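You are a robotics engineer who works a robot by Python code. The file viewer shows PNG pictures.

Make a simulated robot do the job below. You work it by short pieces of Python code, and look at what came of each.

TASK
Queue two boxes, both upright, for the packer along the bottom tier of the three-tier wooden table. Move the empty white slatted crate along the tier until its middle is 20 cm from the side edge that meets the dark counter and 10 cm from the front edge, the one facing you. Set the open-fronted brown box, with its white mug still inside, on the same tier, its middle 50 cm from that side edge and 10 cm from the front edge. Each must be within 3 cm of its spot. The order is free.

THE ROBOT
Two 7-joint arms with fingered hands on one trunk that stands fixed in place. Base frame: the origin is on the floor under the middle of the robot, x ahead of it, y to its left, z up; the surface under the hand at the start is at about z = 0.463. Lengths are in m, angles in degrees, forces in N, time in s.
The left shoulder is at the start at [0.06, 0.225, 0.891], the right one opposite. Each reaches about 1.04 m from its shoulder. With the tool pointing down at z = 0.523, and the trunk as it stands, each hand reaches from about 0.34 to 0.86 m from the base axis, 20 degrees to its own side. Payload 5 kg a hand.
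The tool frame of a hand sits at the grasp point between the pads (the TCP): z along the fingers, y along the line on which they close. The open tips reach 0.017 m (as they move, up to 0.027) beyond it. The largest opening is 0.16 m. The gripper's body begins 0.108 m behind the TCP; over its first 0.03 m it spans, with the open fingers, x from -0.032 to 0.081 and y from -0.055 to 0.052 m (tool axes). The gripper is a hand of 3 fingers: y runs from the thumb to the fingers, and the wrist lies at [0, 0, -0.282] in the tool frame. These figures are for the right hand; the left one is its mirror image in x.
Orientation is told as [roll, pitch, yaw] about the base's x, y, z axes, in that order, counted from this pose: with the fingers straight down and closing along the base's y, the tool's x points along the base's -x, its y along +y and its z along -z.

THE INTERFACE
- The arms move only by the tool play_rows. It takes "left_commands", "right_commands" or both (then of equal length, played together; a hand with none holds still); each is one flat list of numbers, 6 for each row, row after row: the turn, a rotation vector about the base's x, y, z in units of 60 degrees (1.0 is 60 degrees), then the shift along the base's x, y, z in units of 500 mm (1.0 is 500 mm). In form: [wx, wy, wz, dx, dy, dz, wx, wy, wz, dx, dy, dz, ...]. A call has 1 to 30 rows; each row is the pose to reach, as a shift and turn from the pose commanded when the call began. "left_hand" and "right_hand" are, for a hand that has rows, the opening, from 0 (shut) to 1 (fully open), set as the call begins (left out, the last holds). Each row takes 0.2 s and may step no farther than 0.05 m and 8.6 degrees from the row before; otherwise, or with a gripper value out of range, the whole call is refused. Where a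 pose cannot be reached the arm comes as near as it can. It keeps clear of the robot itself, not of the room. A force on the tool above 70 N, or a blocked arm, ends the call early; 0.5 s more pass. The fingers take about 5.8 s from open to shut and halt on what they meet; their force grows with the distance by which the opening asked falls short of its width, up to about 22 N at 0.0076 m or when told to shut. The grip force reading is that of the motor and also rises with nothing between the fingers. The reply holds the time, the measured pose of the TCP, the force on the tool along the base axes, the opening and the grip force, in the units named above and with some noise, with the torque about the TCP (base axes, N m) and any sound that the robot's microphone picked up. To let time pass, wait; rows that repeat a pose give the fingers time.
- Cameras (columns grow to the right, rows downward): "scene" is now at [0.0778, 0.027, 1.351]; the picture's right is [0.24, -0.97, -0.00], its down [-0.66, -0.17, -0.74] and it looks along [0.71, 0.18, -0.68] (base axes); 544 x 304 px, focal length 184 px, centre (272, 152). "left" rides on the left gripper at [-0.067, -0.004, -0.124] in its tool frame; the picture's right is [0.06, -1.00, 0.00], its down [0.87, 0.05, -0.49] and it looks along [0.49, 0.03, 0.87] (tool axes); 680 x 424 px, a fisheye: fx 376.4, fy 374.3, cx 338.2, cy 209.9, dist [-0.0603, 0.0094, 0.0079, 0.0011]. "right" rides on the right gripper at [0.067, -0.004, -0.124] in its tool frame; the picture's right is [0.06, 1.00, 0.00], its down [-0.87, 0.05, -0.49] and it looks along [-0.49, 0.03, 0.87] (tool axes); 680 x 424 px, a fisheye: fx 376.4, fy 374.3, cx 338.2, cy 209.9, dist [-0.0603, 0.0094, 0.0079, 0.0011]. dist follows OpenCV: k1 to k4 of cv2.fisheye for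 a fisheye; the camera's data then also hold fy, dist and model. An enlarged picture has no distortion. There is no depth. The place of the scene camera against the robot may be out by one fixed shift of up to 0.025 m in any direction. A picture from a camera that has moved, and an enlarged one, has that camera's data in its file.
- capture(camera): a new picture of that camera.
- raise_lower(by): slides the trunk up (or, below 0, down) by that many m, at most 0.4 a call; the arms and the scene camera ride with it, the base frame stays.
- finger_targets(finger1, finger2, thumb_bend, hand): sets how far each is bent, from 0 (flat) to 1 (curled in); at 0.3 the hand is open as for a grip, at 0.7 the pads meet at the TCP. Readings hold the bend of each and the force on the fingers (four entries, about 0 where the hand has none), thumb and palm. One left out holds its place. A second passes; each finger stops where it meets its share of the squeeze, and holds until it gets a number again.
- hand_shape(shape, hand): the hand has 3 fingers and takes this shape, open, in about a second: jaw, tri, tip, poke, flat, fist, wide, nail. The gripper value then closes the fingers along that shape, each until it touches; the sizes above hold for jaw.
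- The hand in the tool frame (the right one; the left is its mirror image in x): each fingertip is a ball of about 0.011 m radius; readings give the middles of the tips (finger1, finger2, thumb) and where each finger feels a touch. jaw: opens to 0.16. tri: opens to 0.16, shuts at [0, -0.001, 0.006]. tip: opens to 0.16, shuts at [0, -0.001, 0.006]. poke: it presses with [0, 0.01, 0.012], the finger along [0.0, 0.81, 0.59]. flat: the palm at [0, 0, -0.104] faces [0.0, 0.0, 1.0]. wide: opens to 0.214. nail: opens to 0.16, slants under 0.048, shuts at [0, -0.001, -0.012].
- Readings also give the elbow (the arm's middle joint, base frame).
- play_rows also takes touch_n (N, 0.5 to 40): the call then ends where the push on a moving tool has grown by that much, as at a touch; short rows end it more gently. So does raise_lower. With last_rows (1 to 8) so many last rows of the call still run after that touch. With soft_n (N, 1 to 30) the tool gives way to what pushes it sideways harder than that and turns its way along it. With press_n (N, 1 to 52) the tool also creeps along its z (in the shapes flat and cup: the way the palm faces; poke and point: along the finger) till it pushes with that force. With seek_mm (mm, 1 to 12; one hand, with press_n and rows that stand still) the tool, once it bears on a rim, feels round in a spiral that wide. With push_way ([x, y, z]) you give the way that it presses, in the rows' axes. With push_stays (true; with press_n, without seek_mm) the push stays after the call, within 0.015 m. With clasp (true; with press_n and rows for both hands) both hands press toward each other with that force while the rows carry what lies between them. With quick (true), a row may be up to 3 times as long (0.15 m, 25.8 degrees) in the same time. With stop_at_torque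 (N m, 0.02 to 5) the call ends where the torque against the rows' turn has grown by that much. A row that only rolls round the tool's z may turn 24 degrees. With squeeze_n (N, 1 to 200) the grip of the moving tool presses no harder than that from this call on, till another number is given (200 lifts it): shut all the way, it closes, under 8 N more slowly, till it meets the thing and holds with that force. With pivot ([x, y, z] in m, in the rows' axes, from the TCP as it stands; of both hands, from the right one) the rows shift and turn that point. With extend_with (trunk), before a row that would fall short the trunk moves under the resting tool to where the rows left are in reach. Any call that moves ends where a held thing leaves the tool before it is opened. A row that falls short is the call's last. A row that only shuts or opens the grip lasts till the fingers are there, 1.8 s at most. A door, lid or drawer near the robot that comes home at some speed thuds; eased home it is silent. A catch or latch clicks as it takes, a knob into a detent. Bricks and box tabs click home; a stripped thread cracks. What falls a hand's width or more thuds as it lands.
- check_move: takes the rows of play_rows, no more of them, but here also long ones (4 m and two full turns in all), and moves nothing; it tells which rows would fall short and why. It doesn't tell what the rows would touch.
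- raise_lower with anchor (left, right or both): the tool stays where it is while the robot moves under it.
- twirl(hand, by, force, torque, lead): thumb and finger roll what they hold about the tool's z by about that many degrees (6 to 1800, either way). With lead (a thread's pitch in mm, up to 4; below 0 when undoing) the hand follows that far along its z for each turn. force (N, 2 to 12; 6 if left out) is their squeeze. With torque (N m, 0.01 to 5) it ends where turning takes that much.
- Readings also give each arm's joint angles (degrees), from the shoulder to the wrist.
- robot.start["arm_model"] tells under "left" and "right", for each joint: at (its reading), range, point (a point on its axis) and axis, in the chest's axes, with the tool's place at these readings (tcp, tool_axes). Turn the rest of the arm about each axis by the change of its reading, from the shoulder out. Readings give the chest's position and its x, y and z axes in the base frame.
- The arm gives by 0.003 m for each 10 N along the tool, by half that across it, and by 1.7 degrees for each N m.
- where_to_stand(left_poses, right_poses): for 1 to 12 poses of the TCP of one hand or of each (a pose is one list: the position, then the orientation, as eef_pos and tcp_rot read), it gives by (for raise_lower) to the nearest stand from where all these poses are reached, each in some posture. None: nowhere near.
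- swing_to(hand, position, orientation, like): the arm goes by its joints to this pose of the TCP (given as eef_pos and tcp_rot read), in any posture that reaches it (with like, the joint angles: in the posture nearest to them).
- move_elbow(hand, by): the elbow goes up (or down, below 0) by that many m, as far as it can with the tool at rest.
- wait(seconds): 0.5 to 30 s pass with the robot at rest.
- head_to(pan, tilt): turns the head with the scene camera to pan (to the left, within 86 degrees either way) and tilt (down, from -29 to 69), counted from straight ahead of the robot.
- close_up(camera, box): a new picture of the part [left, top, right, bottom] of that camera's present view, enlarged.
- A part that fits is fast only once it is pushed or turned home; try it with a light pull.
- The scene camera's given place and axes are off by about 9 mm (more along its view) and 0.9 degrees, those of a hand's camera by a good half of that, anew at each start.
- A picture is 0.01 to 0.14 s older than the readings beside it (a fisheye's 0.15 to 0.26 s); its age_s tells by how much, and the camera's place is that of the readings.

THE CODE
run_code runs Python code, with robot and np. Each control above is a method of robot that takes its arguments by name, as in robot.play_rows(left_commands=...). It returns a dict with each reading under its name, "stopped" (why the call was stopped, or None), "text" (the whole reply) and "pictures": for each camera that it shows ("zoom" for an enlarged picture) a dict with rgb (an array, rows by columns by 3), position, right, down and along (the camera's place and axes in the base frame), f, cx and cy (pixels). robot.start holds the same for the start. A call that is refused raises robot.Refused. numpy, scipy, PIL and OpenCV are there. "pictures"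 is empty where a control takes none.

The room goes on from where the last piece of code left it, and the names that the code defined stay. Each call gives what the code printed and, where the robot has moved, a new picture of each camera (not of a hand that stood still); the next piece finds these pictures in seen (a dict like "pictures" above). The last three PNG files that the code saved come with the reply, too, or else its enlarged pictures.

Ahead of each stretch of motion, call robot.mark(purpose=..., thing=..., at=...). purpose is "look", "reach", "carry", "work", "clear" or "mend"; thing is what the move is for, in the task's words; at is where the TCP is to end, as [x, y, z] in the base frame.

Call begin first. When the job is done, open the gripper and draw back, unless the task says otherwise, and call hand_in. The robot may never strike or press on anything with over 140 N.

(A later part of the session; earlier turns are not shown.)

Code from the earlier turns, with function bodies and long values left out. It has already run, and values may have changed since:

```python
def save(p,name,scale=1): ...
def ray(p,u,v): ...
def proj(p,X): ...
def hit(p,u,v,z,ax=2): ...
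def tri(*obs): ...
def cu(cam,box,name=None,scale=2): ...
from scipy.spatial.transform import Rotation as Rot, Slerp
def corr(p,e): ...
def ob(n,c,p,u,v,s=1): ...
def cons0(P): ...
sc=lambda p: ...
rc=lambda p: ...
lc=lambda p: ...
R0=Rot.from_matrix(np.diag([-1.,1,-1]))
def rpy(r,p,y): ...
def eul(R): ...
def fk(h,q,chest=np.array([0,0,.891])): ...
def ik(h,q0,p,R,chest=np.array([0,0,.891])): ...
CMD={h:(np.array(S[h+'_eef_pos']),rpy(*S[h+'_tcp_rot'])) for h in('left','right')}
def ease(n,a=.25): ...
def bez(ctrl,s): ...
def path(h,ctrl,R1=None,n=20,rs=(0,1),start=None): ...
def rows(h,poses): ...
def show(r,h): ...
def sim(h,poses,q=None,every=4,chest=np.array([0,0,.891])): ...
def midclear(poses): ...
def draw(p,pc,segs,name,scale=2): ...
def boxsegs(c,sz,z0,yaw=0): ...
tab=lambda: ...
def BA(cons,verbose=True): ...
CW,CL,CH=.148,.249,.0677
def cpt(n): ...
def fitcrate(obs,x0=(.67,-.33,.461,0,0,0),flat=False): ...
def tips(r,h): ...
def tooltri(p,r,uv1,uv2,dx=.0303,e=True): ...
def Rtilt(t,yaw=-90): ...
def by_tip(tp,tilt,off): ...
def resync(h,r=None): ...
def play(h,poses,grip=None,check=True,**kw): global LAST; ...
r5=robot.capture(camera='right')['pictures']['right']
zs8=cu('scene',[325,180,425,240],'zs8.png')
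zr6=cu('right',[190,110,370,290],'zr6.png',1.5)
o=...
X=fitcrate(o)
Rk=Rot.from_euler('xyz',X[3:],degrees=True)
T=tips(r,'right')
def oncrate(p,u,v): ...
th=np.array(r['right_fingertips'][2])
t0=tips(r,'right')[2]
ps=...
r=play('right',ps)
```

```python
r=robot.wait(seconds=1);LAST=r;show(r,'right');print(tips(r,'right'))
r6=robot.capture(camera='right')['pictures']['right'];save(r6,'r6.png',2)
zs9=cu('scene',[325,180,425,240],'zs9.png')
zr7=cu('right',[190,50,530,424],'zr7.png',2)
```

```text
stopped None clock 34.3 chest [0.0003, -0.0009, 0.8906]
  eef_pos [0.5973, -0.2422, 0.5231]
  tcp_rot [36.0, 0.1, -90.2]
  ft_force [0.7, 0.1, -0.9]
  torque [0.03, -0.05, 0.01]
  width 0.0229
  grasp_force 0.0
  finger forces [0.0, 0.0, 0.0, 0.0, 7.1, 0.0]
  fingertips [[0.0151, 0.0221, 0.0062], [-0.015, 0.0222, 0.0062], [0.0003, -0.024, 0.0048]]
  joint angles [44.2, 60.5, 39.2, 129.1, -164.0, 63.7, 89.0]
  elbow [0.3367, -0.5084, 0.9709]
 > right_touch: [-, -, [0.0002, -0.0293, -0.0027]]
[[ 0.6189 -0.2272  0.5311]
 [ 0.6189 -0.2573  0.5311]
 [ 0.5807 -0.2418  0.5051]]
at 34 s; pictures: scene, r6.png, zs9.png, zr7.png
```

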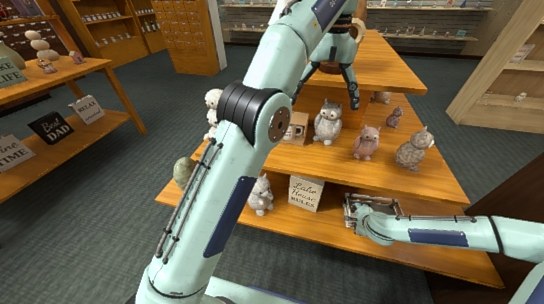

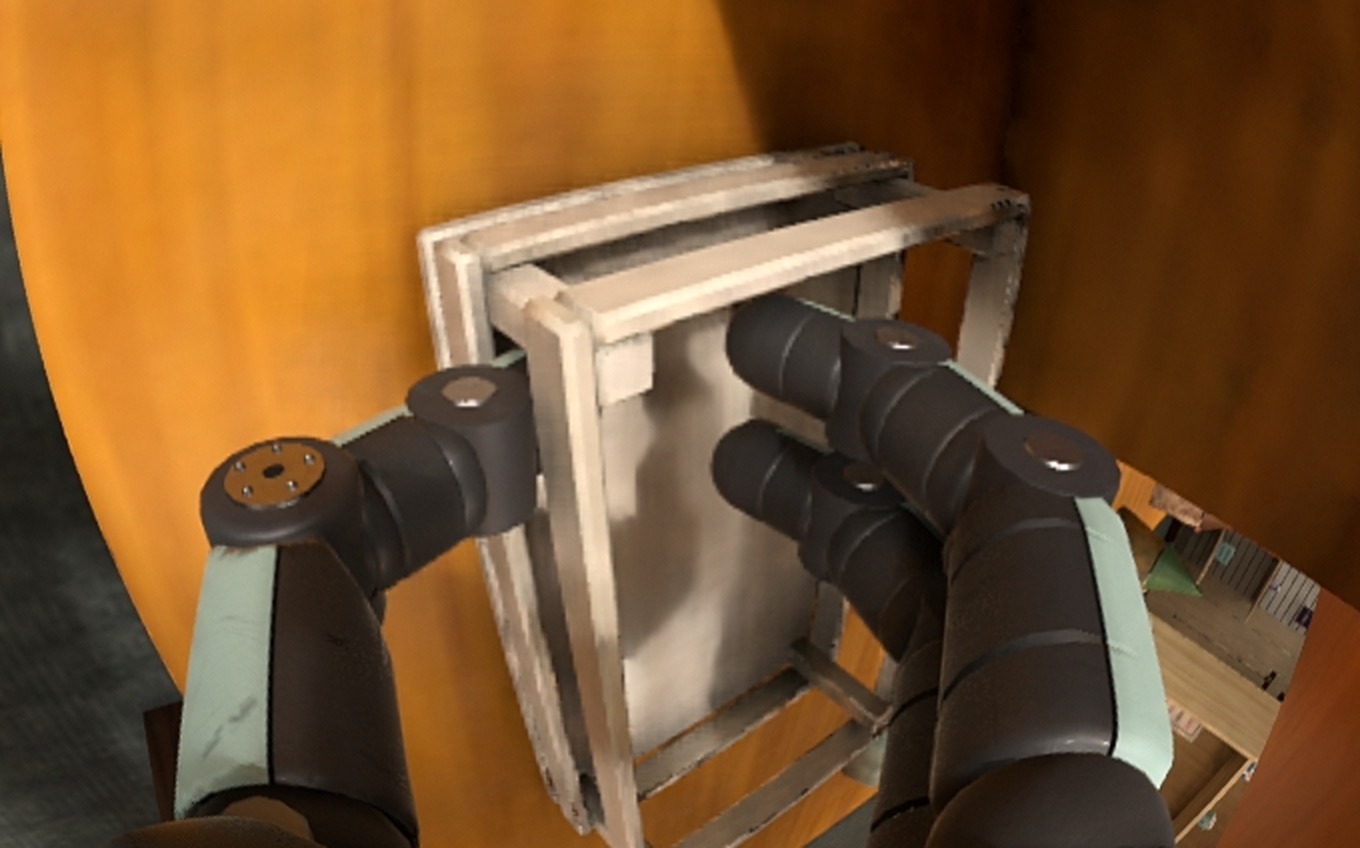

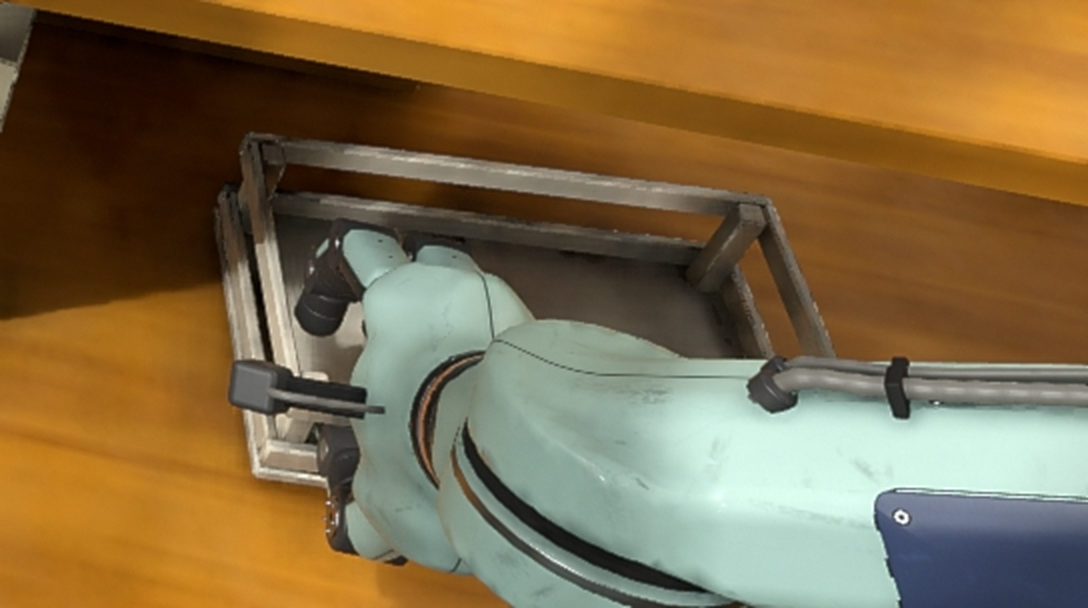

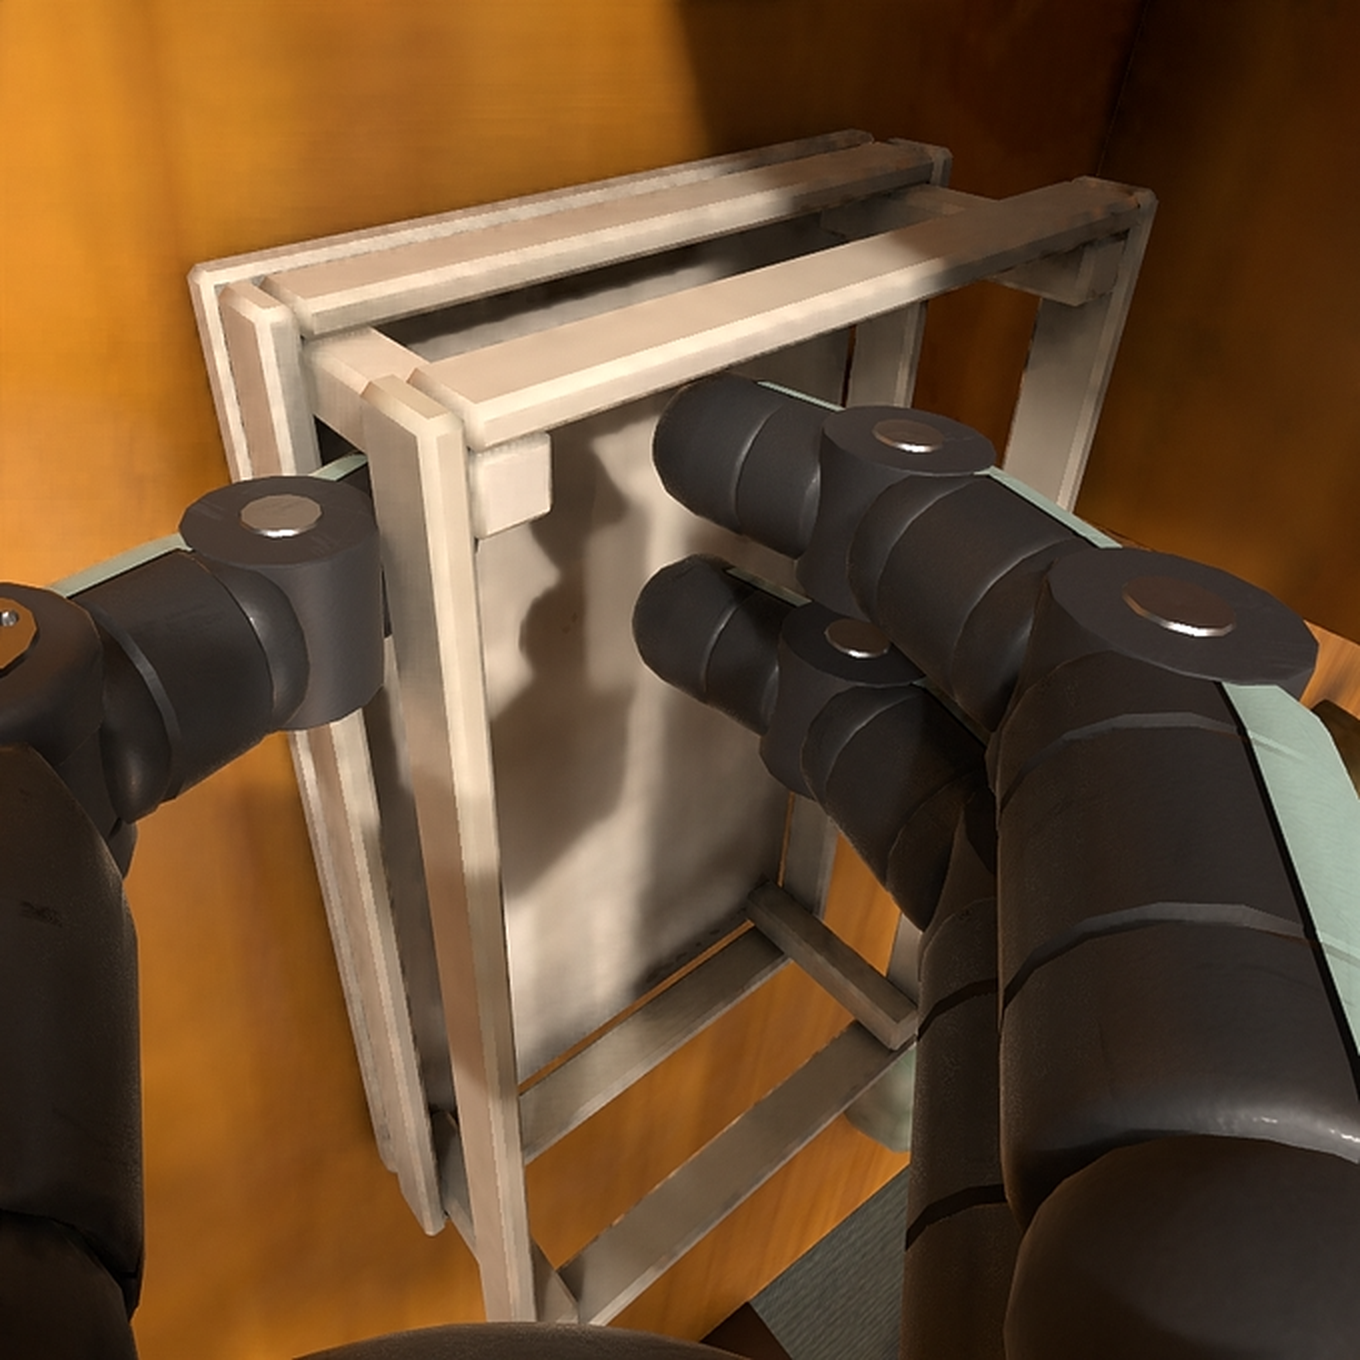

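```python
a=tooltri(zr7,r,(907,435),(856,634))[0];b=tooltri(zr7,r,(722,442),(698,620))[0];print(a,b,np.degrees(np.arctan2(a[1]-b[1],b[2]-a[2])))
o=[(n,rc(zr7),u/2,v/2) for n,u,v in(('FLb',187,268),('FLt',415,422),('BLt',1158,193),('BLb',858,128),('FRb',388,1168))]+[(n,sc(zs9),u/2,v/2) for n,u,v in(('FLb',253,478),('BLt',246,132),('BRt',768,195))]
X=fitcrate(o);Rk=Rot.from_euler('xyz',X[3:],degrees=True)
for n in('FLb','FRb','BLb','BRb','FLt'):print(n,X[:3]+Rk.apply(cpt(n)))
r=robot.finger_targets(thumb_bend=.70,hand='right');LAST=r;show(r,'right');print(r['right_bend'],tips(r,'right'))
```

```text
[ 0.0206  0.0397 -0.0078] [0.0111 0.0197 0.0082] 51.1744783743076
crate [ 0.6501 -0.3312  0.467  -0.2157  1.5737  5.9204] res [0.8 1.1 2.  0.8 0.6 2.  2.  1.5]
FLb [ 0.5637 -0.215   0.4685]
FRb [ 0.5894 -0.4627  0.4695]
BLb [ 0.7109 -0.1998  0.4645]
BRb [ 0.7366 -0.4474  0.4654]
FLt [ 0.5655 -0.2146  0.5362]
stopped None clock 35.4 chest [0.0003, -0.0009, 0.8906]
  eef_pos [0.5974, -0.2422, 0.5228]
  tcp_rot [35.9, 0.2, -90.3]
  ft_force [0.0, -0.2, -1.6]
  torque [0.01, -0.07, -0.01]
  width 0.0223
  grasp_force 0.7
  finger forces [0.0, 0.1, 0.0, 0.0, 1.3, 0.1]
  fingertips [[0.0151, 0.0221, 0.0062], [-0.015, 0.0222, 0.0062], [-0.0002, -0.0119, 0.0068]]
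  joint angles [44.1, 60.5, 39.2, 129.0, -163.8, 63.6, 88.9]
  elbow [0.3409, -0.5039, 0.9701]
 > right_touch: [-, -, [0.0002, -0.0123, -0.0112]]
[0.64, 0.64, 0.7] [[ 0.619  -0.2272  0.5308]
 [ 0.6189 -0.2573  0.5307]
 [ 0.5917 -0.2423  0.5103]]
at 35 s; pictures: scene
```

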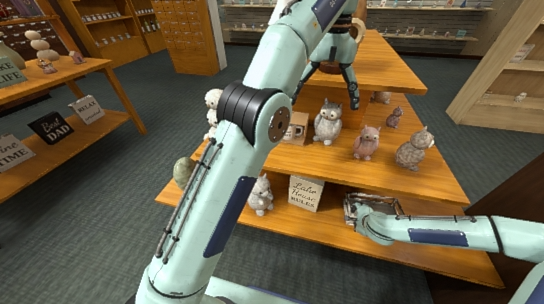

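```python
p,R=CMD['right'];th=np.array([0,-.012,.006]);tc=p+(R*R0).apply(th);print(tc)
for tl in (35.5,35,34.5):
    ps=[by_tip(tc+[0,0,-.009*k],36+(tl-36)*k,th) for k in(.35,.75,1)]
    if 'every row' in robot.check_move(right_commands=rows('right',ps))['text']: break
robot.mark(purpose='mend',thing='white slatted crate',at=[float(x) for x in ps[-1][0]])
r=play('right',ps);print(tl,tips(r,'right'))
```

```text
[ 0.5902 -0.2415  0.5104]
stopped None clock 36.3 chest [0.0002, -0.0009, 0.8902]
  eef_pos [0.5981, -0.2413, 0.513]
  tcp_rot [35.1, 0.0, -90.2]
  ft_force [-0.8, -0.4, -0.4]
  torque [0.02, -0.09, 0.02]
  width 0.0209
  grasp_force 3.1
  finger forces [0.0, 0.0, 0.0, 0.0, 6.0, 0.1]
  fingertips [[0.0151, 0.0221, 0.0062], [-0.015, 0.0222, 0.0062], [0.0001, -0.0111, 0.0057]]
  joint angles [45.1, 62.5, 40.1, 128.1, -163.7, 64.7, 86.4]
  elbow [0.3381, -0.5079, 0.9566]
 > right_touch: [-, -, [0.0002, -0.0168, -0.0012]]
 > right joints allow a turn about the tool's z of: [100.0, -270.0]
  bend [0.64, 0.64, 0.7]
35 [[ 0.6198 -0.2263  0.5206]
 [ 0.6198 -0.2564  0.5207]
 [ 0.5923 -0.2412  0.502 ]]
at 36 s; pictures: scene, right
```

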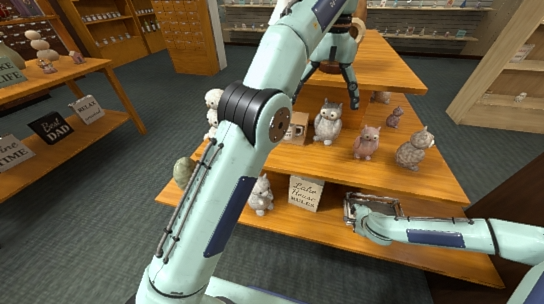

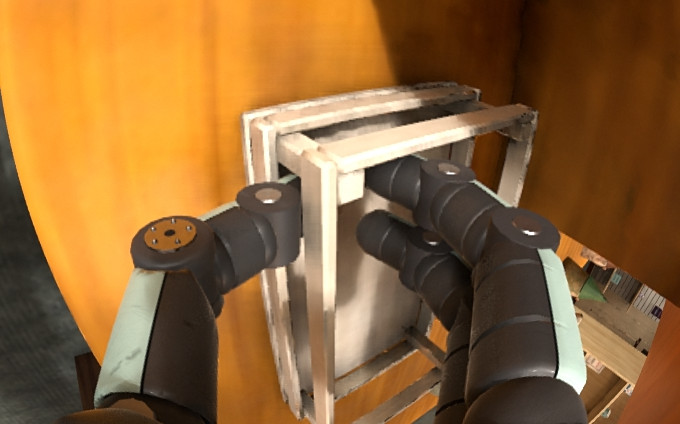

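```python
r=robot.finger_targets(finger1=.55,finger2=.55,hand='right');LAST=r;print(r['right_bend'])
r=robot.finger_targets(thumb_bend=.80,hand='right');LAST=r;show(r,'right');print(r['right_bend'],tips(r,'right'))
r7=robot.capture(camera='right')['pictures']['right'];save(r7,'r7.png',2)
```

```text
[0.55, 0.55, 0.7]
stopped None clock 38.1 chest [0.0004, -0.0009, 0.8901]
  eef_pos [0.5979, -0.2415, 0.5125]
  tcp_rot [35.0, 0.0, -90.1]
  ft_force [0.3, 0.3, -0.6]
  torque [0.08, 0.03, -0.03]
  width 0.0179
  grasp_force 5.7
  finger forces [0.5, 0.0, 0.1, 0.0, 10.9, 0.1]
  fingertips [[0.0152, 0.0402, 0.006], [-0.0145, 0.0398, 0.0069], [0.0006, 0.0186, -0.0127]]
  joint angles [45.1, 62.5, 40.1, 128.1, -163.4, 64.6, 86.4]
  elbow [0.3381, -0.5079, 0.9566]
 > right_touch: [[0.026, 0.0538, -0.011], -, [-0.0009, 0.0067, -0.0244]]
[0.55, 0.55, 0.96] [[ 0.6343 -0.2264  0.5306]
 [ 0.6344 -0.2561  0.5297]
 [ 0.6059 -0.2409  0.5336]]
at 38 s; pictures: scene, right, r7.png
```

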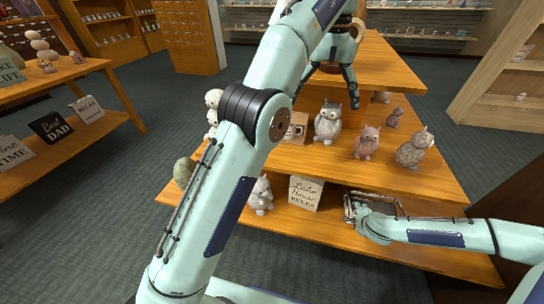

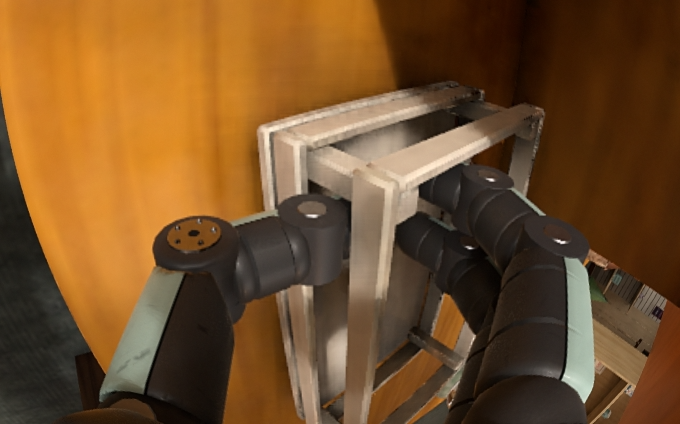

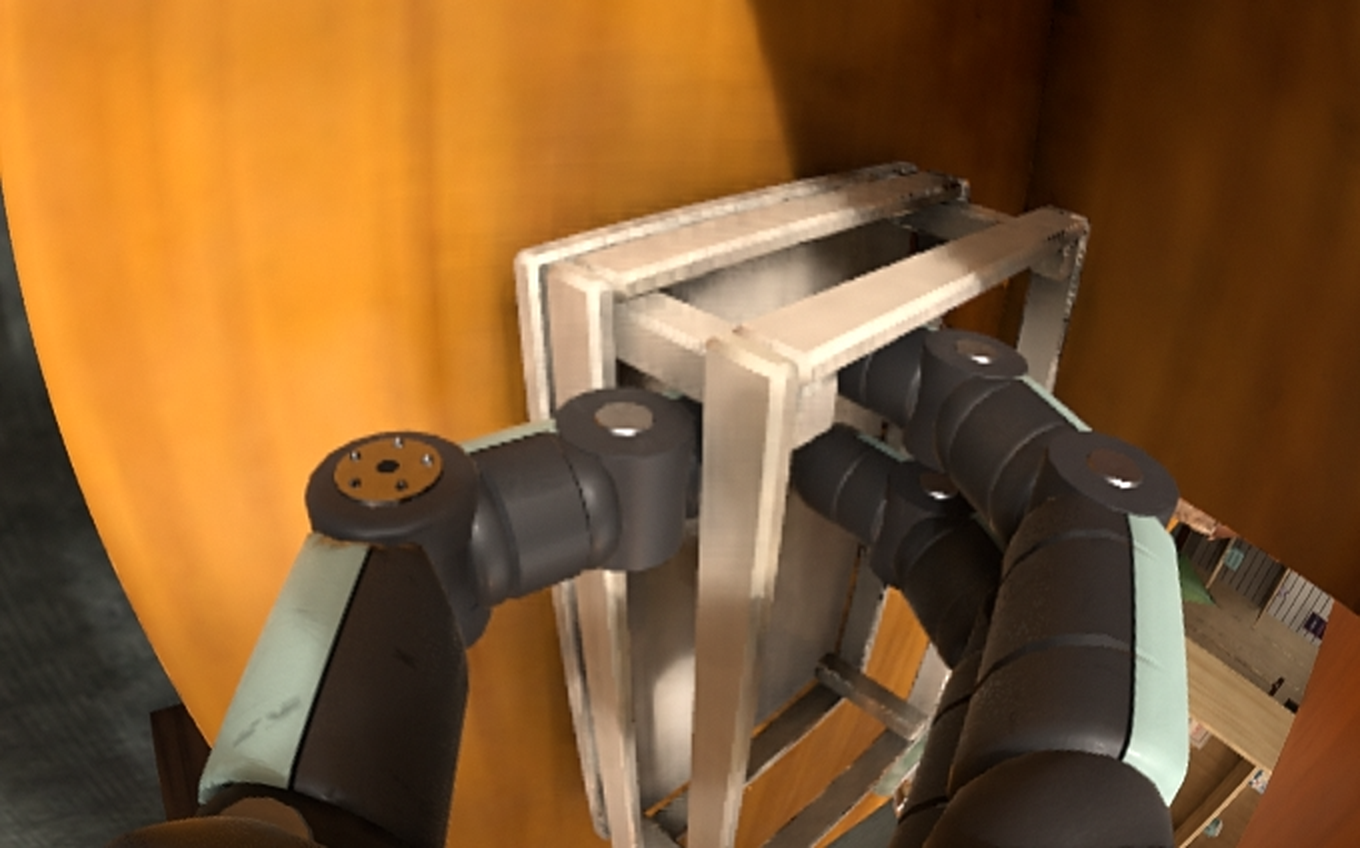

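```python
r=robot.finger_targets(thumb_bend=.80,hand='right');LAST=r;show(r,'right');print(r['right_bend'],tips(r,'right'))
r=robot.wait(seconds=1);LAST=r;show(r,'right');print(r['right_bend'],tips(r,'right'))
```

```text
stopped None clock 39.4 chest [0.0003, -0.0009, 0.8902]
  eef_pos [0.5979, -0.2413, 0.5127]
  tcp_rot [35.1, 0.0, -90.2]
  ft_force [-0.2, 0.2, -1.1]
  torque [-0.01, -0.01, 0.01]
  width 0.0287
  grasp_force 0.2
  finger forces [0.0, 0.1, 0.0, 0.0, 0.9, 0.1]
  fingertips [[0.0149, 0.0403, 0.0058], [-0.0145, 0.0398, 0.0069], [0.0003, -0.0007, -0.0001]]
  joint angles [45.1, 62.5, 40.1, 128.1, -163.5, 64.7, 86.4]
  elbow [0.3381, -0.5079, 0.9566]
 > right_touch: [-, -, [0.0005, -0.0019, -0.0221]]
[0.55, 0.55, 0.74] [[ 0.6343 -0.2265  0.5311]
 [ 0.6344 -0.2559  0.5299]
 [ 0.5973 -0.241   0.5124]]
stopped None clock 40.5 chest [0.0003, -0.0009, 0.8901]
  eef_pos [0.598, -0.2414, 0.5127]
  tcp_rot [35.1, 0.0, -90.2]
  ft_force [0.6, -0.1, -1.2]
  torque [-0.01, 0.0, -0.02]
  width 0.027
  grasp_force 0.8
  finger forces [0.1, 0.0, 0.0, 0.0, 0.8, 0.1]
  fingertips [[0.0149, 0.0403, 0.0058], [-0.0145, 0.0398, 0.0069], [-0.0004, 0.0019, 0.0]]
  joint angles [45.1, 62.5, 40.1, 128.1, -163.5, 64.7, 86.4]
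  elbow [0.3381, -0.5079, 0.9566]
 > right_touch: [-, -, [-0.0005, -0.0006, -0.0211]]
[0.55, 0.55, 0.74] [[ 0.6344 -0.2266  0.5311]
 [ 0.6345 -0.256   0.5299]
 [ 0.5996 -0.2418  0.5138]]
at 41 s; pictures: scene, right
```

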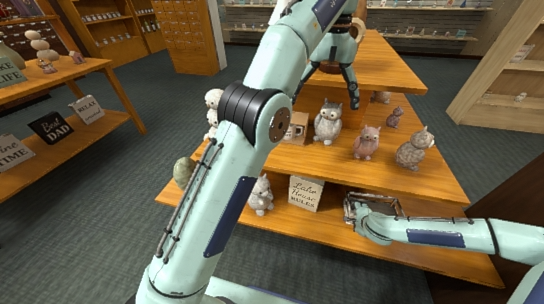

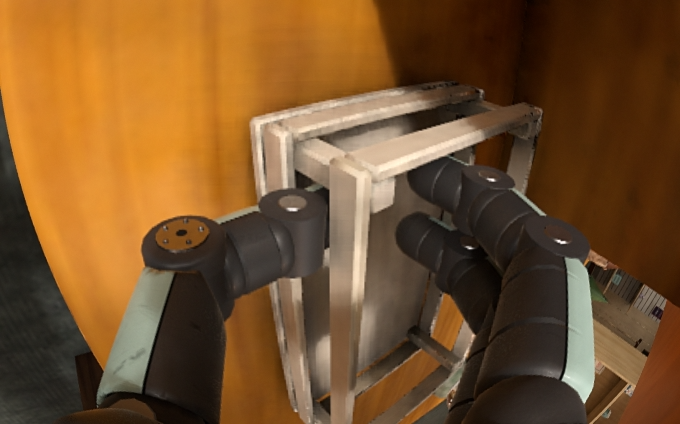

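```python
p,R=CMD['right'];th=np.array([0,.002,0]);tc=p+(R*R0).apply(th);print(tc)
for tl in (35,34.5,34,33.5):
    ps=[by_tip(tc+[-.002*k,0,-.014*k],35+(tl-35)*k,th) for k in(.25,.55,.85,1)]
    if 'every row' in robot.check_move(right_commands=rows('right',ps))['text']: break
robot.mark(purpose='mend',thing='white slatted crate',at=[float(x) for x in ps[-1][0]])
r=play('right',ps);print(tl,tips(r,'right'))
r=robot.wait(seconds=.5);LAST=r;show(r,'right');print(r['right_bend'],tips(r,'right'))
```

```text
[ 0.5983 -0.2415  0.5143]
stopped None clock 41.8 chest [0.0003, -0.0009, 0.8901]
  eef_pos [0.5948, -0.2411, 0.4999]
  tcp_rot [34.6, -0.1, -90.2]
  ft_force [-0.2, -0.4, -1.1]
  torque [0.0, -0.01, -0.02]
  width 0.0253
  grasp_force 0.1
  finger forces [0.0, 0.0, 0.0, 0.0, 0.9, 0.1]
  fingertips [[0.0149, 0.0403, 0.0058], [-0.0145, 0.0398, 0.0069], [-0.0006, 0.0036, 0.0005]]
  joint angles [44.9, 63.9, 39.2, 127.2, -164.3, 64.8, 86.3]
  elbow [0.3434, -0.5072, 0.9444]
 > right_touch: [-, -, [-0.0002, 0.0015, -0.0215]]
 > right joints allow a turn about the tool's z of: [100.0, -260.0]
  bend [0.55, 0.55, 0.71]
34.5 [[ 0.6313 -0.2263  0.518 ]
 [ 0.6314 -0.2557  0.5168]
 [ 0.598  -0.2417  0.5015]]
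stopped None clock 42.5 chest [0.0003, -0.0009, 0.8901]
  eef_pos [0.5949, -0.2411, 0.4995]
  tcp_rot [34.6, -0.1, -90.2]
  ft_force [0.3, -0.5, -1.0]
  torque [0.0, -0.02, 0.03]
  width 0.0233
  grasp_force 0.7
  finger forces [0.0, 0.0, 0.0, 0.1, 0.8, 0.0]
  fingertips [[0.0149, 0.0403, 0.0058], [-0.0145, 0.0398, 0.0069], [-0.0005, 0.0061, 0.0007]]
  joint angles [44.9, 64.0, 39.2, 127.2, -164.3, 64.8, 86.3]
  elbow [0.3434, -0.5072, 0.9444]
 > right_touch: [-, -, [-0.0002, 0.0038, -0.0207]]
[0.55, 0.55, 0.7] [[ 0.6314 -0.2263  0.5176]
 [ 0.6315 -0.2557  0.5164]
 [ 0.6003 -0.2416  0.5024]]
at 42 s; pictures: scene, right
```

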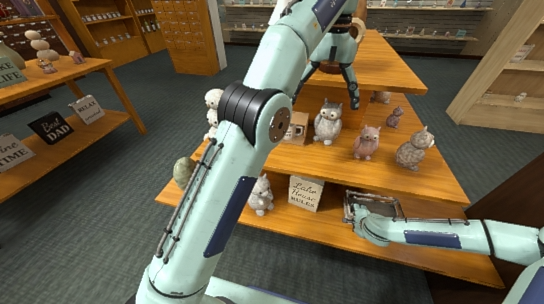

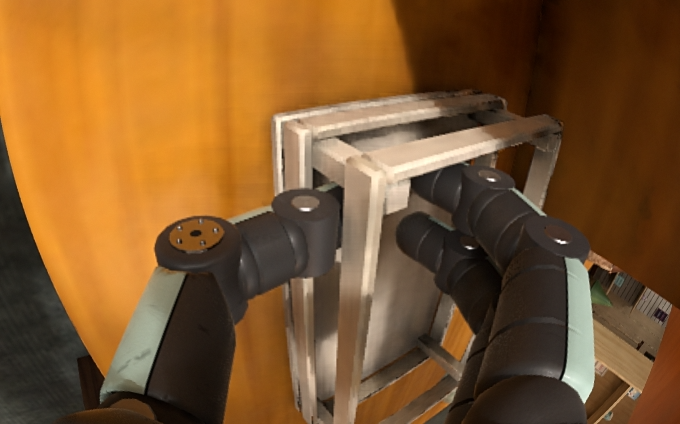

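```python
def touch(r,h='right',i=2):
    for l in r['text'].split('\n'):
        if l.startswith(h+'_touch'):
            import re
            v=eval(re.sub(r'-(?=[,\]])','None',l.split(':',1)[1]))[i]
            if v is not None: return np.array(r[h+'_eef_pos'])+(rpy(*r[h+'_tcp_rot'])*R0).apply(v)
def quiet(h,poses,**kw):
    import io,contextlib
    with contextlib.redirect_stdout(io.StringIO()): r=play(h,poses,**kw)
    print(r['clock'],r['stopped'],r[h+'_eef_pos'],r[h+'_tcp_rot'],r[h+'_ft_force'],r[h+'_finger forces'],r[h+'_fingertips'][2],tips(r,h)[2],touch(r,h));return r
def small(ds):
    p,R=CMD['right'];t0=eul(R)[0]
    for d in (0,.4,.8,1.2,1.6,2):
        ps=[(p+np.array(x),Rtilt(t0-d*(i+1)/len(ds))) for i,x in enumerate(ds)]
        if 'every row' in robot.check_move(right_commands=rows('right',ps))['text']: return quiet('right',ps,check=False)
    raise RuntimeError('reach')
robot.mark(purpose='mend',thing='white slatted crate',at=[.571,-.241,.496])
r=small([[0,0,-.003],[0,0,-.005]])
for k in range(3):
    f=r['right_finger forces'][4];tc=touch(r)
    if .3<f<2 and tc is not None and tc[2]>tips(r,'right')[2][2]+.008: r=small([[0,0,-.0025]])
    else: break
if r['right_finger forces'][4]<.4:
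    r=small([[-.003,0,.0004],[-.009,0,.0012],[-.016,0,.002],[-.022,0,.002],[-.025,0,.002]])
```

```text
43.3 None [0.5968, -0.2412, 0.4961] [34.4, 0.1, -90.2] [-0.4, 0.7, 0.3] [0.0, 0.0, 0.0, 0.0, 0.3, 0.1] [0.0004, 0.0068, 0.0001] [ 0.6025 -0.2408  0.4999] None
44.8 None [0.5714, -0.2398, 0.4993] [32.8, 0.3, -90.1] [0.0, -0.1, 0.2] [0.4, 0.0, 0.0, 0.0, 0.1, 0.1] [-0.0007, 0.0118, -0.0003] [ 0.5812 -0.2406  0.5059] None
at 45 s; pictures: scene, right
```

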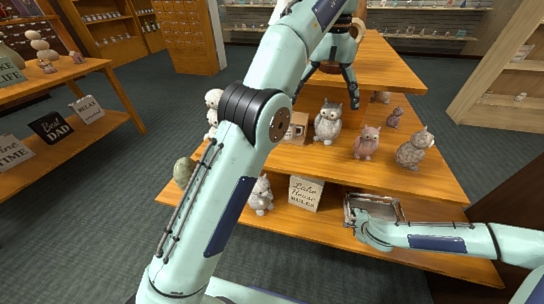

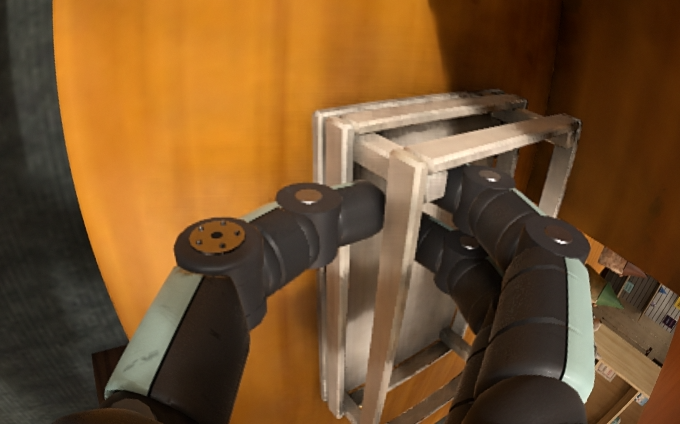

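```python
r8=robot.capture(camera='right')['pictures']['right'];save(r8,'r8.png',2)
zs10=cu('scene',[325,180,425,240],'zs10.png')
```

```text
at 45 s; pictures: r8.png, zs10.png
```

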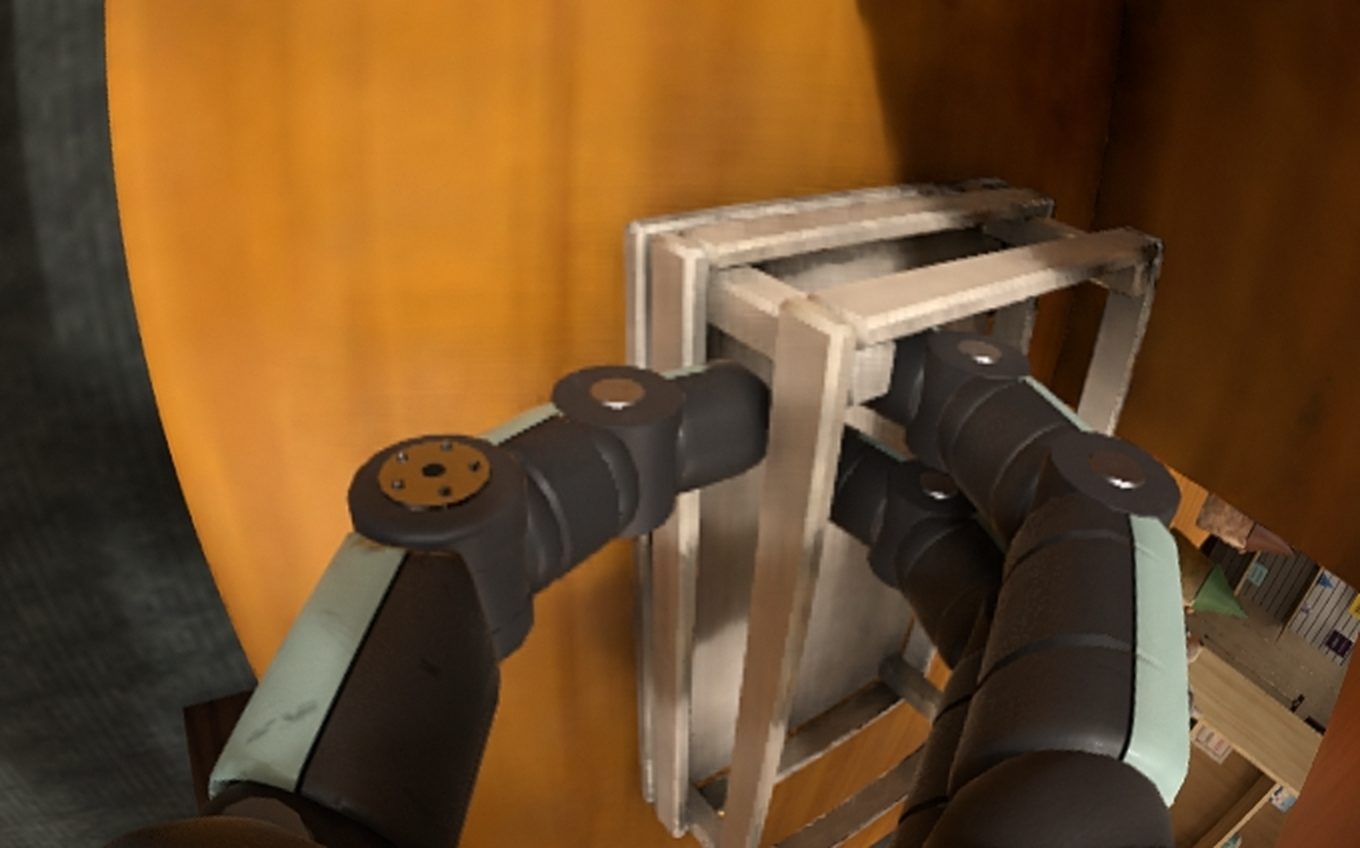

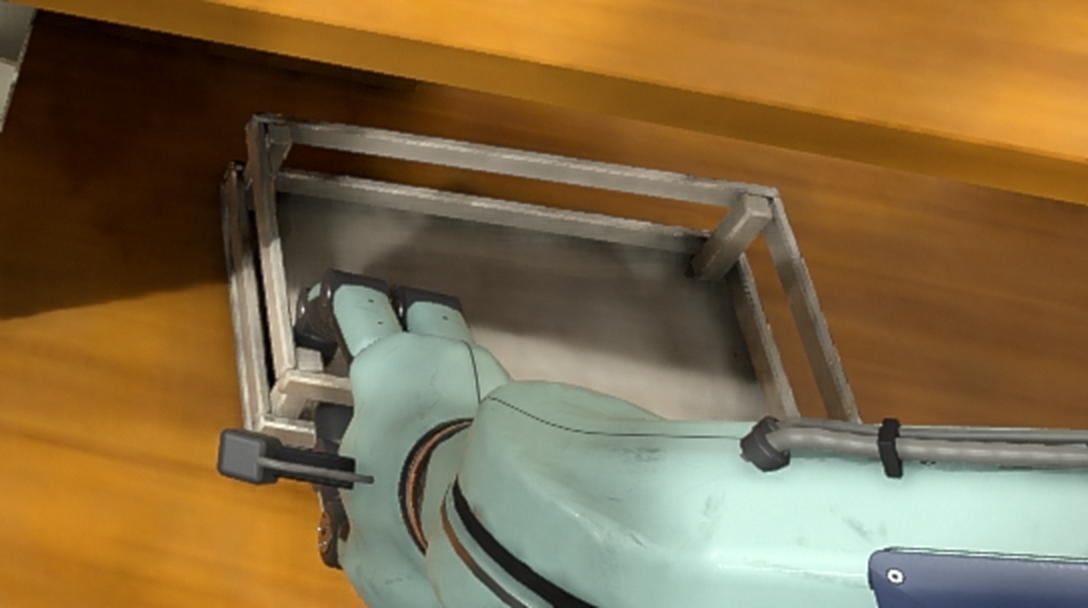

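```python
o=[(n,rc(r8),u/2,v/2) for n,u,v in(('FLb',628,226),('FLt',838,333),('BLt',1163,243),('BLb',998,180),('FRb',642,795))]+[(n,sc(zs10),u/2,v/2) for n,u,v in(('FLt',282,376),('BLt',250,114),('BRt',779,188))]
X=fitcrate(o);print(tips(r,'right'))
def drag(X,fp,loc):
    c=np.array(X[:2]);th=np.radians(X[5]);c2=.085**2
    rot=lambda a:np.array([[np.cos(a),-np.sin(a)],[np.sin(a),np.cos(a)]])
    for a,b in zip(fp[:-1],fp[1:]):
        rr=rot(th)@loc;v=b-a;th+=(rr[0]*v[1]-rr[1]*v[0])/(c2+rr@rr)
    return fp[-1]-rot(th)@loc,np.degrees(th)
loc=np.array([-CW/2+.018,-CL/2+.031])
f0=X[:2]+Rot.from_euler('z',X[5],degrees=True).apply([*loc,0])[:2]
TC=np.array([.574,-.600]);f1=TC+loc;print(f0,f1)
for mid in([.59,-.56],[.61,-.58],[.61,-.62],[.60,-.64]):
    fp=bez([[*f0,0],[*mid,0],[*f1,0]],np.linspace(0,1,100))[:,:2];print(mid,drag(X,fp[:50],loc),drag(X,fp,loc))
f2=np.array([-.015,.036,.006]);ZF=.521
fs=CMD['right'][0]+(CMD['right'][1]*R0).apply(f2);tl0=eul(CMD['right'][1])[0];print(fs,tl0)
s=ease(14,.35);A_=[by_tip(q,tl0+(23-tl0)*u,f2) for q,u in zip(bez([fs,[fs[0]+.004,fs[1]-.01,ZF],[f0[0]+.002,f0[1]+.006,ZF]],s),s)]
s=ease(20);B_=[by_tip(q,23+(14-23)*max(0,u-.4)/.6,f2) for q,u in zip(bez([[f0[0]+.002,f0[1]+.006,ZF],[.605,-.60,ZF],[*f1,ZF]],s),s)]
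print(midclear(A_+B_));sim('right',A_+B_)
print(robot.check_move(right_commands=rows('right',A_[1::2]+B_))['text'])
```

```text
crate [ 0.6633 -0.3332  0.4614 -0.0182  0.0987  3.6804] res [1.7 2.1 1.2 0.7 2.  3.1 2.3 1.7]
[[ 0.6099 -0.2252  0.5159]
 [ 0.6086 -0.2547  0.5155]
 [ 0.5812 -0.2406  0.5059]]
[ 0.6135 -0.4301] [ 0.518  -0.6935]
[0.59, -0.56] (array([ 0.6158, -0.4625]), np.float64(9.852035172128614)) (array([ 0.561 , -0.5934]), np.float64(7.683168847195671))
[0.61, -0.58] (array([ 0.6232, -0.4653]), np.float64(12.434639823461062)) (array([ 0.5648, -0.5951]), np.float64(5.499178032033371))
[0.61, -0.62] (array([ 0.626 , -0.4673]), np.float64(13.939664292127299)) (array([ 0.5671, -0.5962]), np.float64(4.128953834314405))
[0.6, -0.64] (array([ 0.6245, -0.4673]), np.float64(13.642121330628159)) (array([ 0.567 , -0.5961]), np.float64(4.222421980929938))
[ 0.6031 -0.2565  0.5107] 32.9
[0.149, 0.146, 0.142, 0.137, 0.132, 0.127, 0.123, 0.118, 0.114, 0.11, 0.106, 0.103, 0.101, 0.1, 0.1, 0.101, 0.102, 0.103, 0.105, 0.108, 0.111, 0.114, 0.117, 0.118, 0.121, 0.124, 0.127, 0.132, 0.138, 0.144, 0.15, 0.156, 0.159, 0.161]
0 [ 0.57  -0.244  0.498] [  47.   64.   40.  130. -164.   66.   85.] el [ 0.33 -0.52  0.95] wr [ 0.42 -0.24  0.73] 0.5
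4 [ 0.574 -0.292  0.506] [  51.   59.   40.  128. -154.   56.   81.] el [ 0.3  -0.54  0.97] wr [ 0.43 -0.29  0.75] 0.0
8 [ 0.578 -0.357  0.51 ] [  55.   53.   39.  122. -140.   43.   72.] el [ 0.28 -0.55  1.01] wr [ 0.45 -0.36  0.76] 0.0
12 [ 0.58  -0.407  0.512] [  55.   49.   35.  117. -125.   35.   61.] el [ 0.26 -0.55  1.03] wr [ 0.47 -0.41  0.77] 0.0
16 [ 0.578 -0.433  0.512] [  57.   48.   34.  115. -121.   31.   57.] el [ 0.26 -0.55  1.03] wr [ 0.47 -0.43  0.77] 0.0
20 [ 0.568 -0.501  0.512] [  60.   46.   31.  110. -106.   23.   42.] el [ 0.23 -0.56  1.04] wr [ 0.46 -0.5   0.77] 0.0
24 [ 0.548 -0.57   0.514] [ 68.  47.  35. 103. -85.  26.  12.] el [ 0.2  -0.58  1.03] wr [ 0.45 -0.57  0.78] 0.0
28 [ 0.516 -0.634  0.516] [ 76.  49.  41.  96. -75.  35. -10.] el [ 0.16 -0.59  1.01] wr [ 0.43 -0.63  0.79] 0.0
32 [ 0.483 -0.676  0.518] [ 80.  49.  43.  92. -71.  41. -21.] el [ 0.14 -0.6   1.01] wr [ 0.41 -0.68  0.79] 0.0
33 [ 0.482 -0.678  0.518] [ 80.  50.  43.  91. -71.  41. -22.] el [ 0.14 -0.6   1.01] wr [ 0.41 -0.68  0.79] 0.0
every row is in reach
right fingertips at the last pose, as now bent (base frame): [[0.524, -0.663, 0.524], [0.523, -0.693, 0.524], [0.494, -0.678, 0.524]]
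at 45 s; pictures: scene
```

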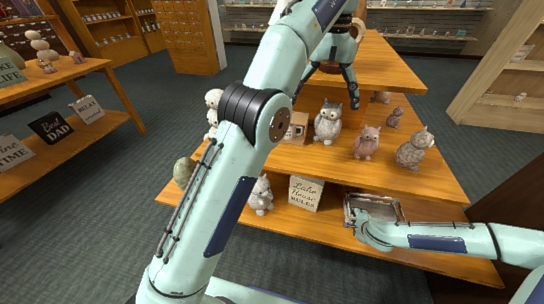

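```python
f2=np.array([-.015,.040,.006])
fs=CMD['right'][0]+(CMD['right'][1]*R0).apply(f2);print(fs)
fa=np.array([f0[0]+.003,f0[1]+.005,ZF])
s=ease(15,.35);A_=[by_tip(q,tl0+(23-tl0)*u,f2) for q,u in zip(bez([fs,[fs[0]+.002,fs[1]-.02,ZF],fa],s),s)]
robot.mark(purpose='reach',thing='white slatted crate',at=[float(x) for x in A_[-1][0]])
r=play('right',A_,grip=.365);print(tips(r,'right'))
r9=robot.capture(camera='right')['pictures']['right'];save(r9,'r9.png',2)
```

```text
[ 0.6065 -0.2565  0.5129]
stopped None clock 48.2 chest [0.0003, -0.0009, 0.8902]
  eef_pos [0.5786, -0.4089, 0.5138]
  tcp_rot [22.8, 0.0, -90.0]
  ft_force [0.7, 1.0, 0.2]
  torque [0.03, 0.01, 0.01]
  width 0.0576
  grasp_force 0.1
  finger forces [0.0, 0.0, 0.0, 0.0, 0.0, 0.0]
  fingertips [[0.0148, 0.0409, 0.0058], [-0.0148, 0.0401, 0.0065], [0.0001, -0.0406, 0.0049]]
  joint angles [54.0, 48.1, 33.6, 116.7, -123.2, 32.5, 61.0]
  elbow [0.2659, -0.5409, 1.0323]
 > right joints allow a turn about the tool's z of: [180.0, -300.0]
  bend [0.55, 0.55, 0.56]
[[ 0.6186 -0.3941  0.5243]
 [ 0.6181 -0.4237  0.5233]
 [ 0.5431 -0.4088  0.4935]]
at 48 s; pictures: scene, right, r9.png
```

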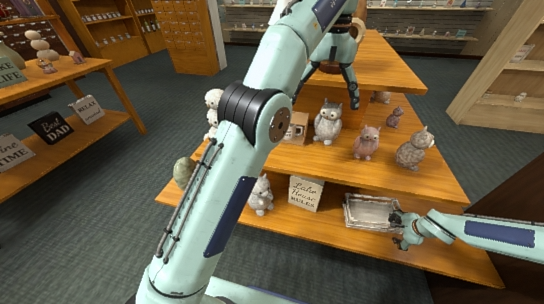

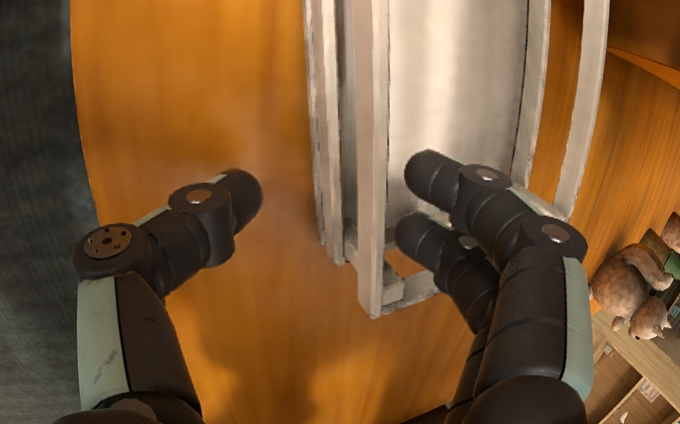

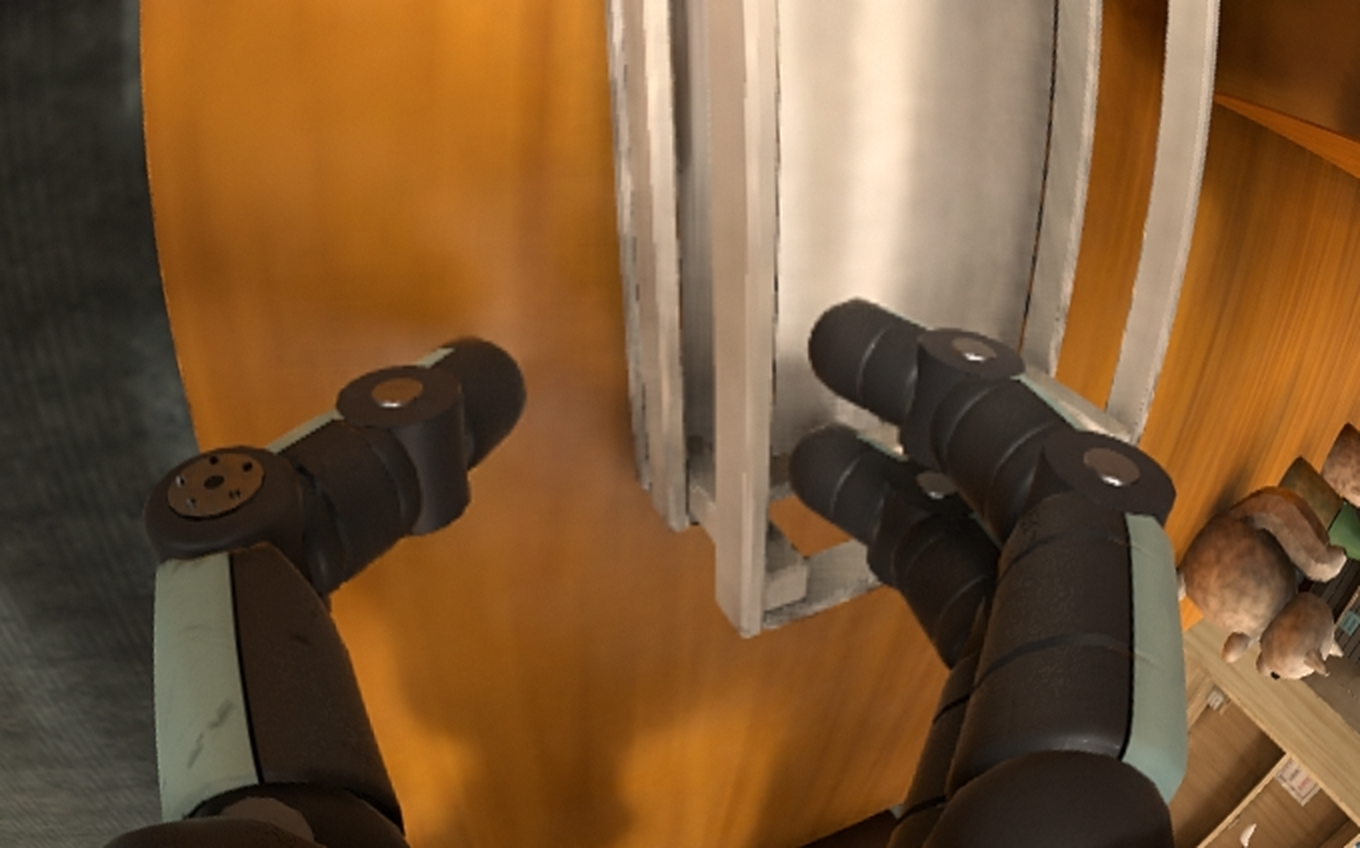

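```python
ZF=.519
fe=np.array([f1[0]+.022,f1[1]+.012,ZF])
s=ease(22);B_=[by_tip(q,23+(15-23)*max(0,u-.4)/.6,f2) for q,u in zip(bez([fa,[.597,-.445,ZF-.002],[.615,-.60,ZF],fe],s),s)]
robot.mark(purpose='work',thing='white slatted crate',at=[float(x) for x in by_tip([*f1,ZF],15,f2)[0]])
r=play('right',B_);print(tips(r,'right'))
r10=robot.capture(camera='right')['pictures']['right'];save(r10,'r10.png',2)
zs11=cu('scene',[380,205,520,295],'zs11.png')
```

```text
stopped None clock 53.1 chest [-0.001, -0.0004, 0.892]
  eef_pos [0.5012, -0.6658, 0.5162]
  tcp_rot [15.0, 0.0, -90.1]
  ft_force [0.5, 0.7, -1.0]
  torque [-0.01, 0.06, 0.02]
  width 0.0582
  grasp_force 0.1
  finger forces [0.0, 0.9, 0.0, 0.0, 0.1, 0.0]
  fingertips [[0.0148, 0.0409, 0.0058], [-0.0144, 0.0392, 0.0056], [0.0001, -0.0406, 0.0049]]
  joint angles [76.2, 49.0, 39.7, 91.5, -68.6, 38.5, -19.8]
  elbow [0.1578, -0.5957, 1.0124]
 > right_touch: [-, [-0.0203, 0.0388, 0.0003], -]
 > right joints allow a turn about the tool's z of: [290.0, -150.0]
  bend [0.55, 0.55, 0.55]
[[ 0.5422 -0.6511  0.5212]
 [ 0.5405 -0.6803  0.5209]
 [ 0.4633 -0.6656  0.501 ]]
at 53 s; pictures: scene, right, r10.png, zs11.png
```

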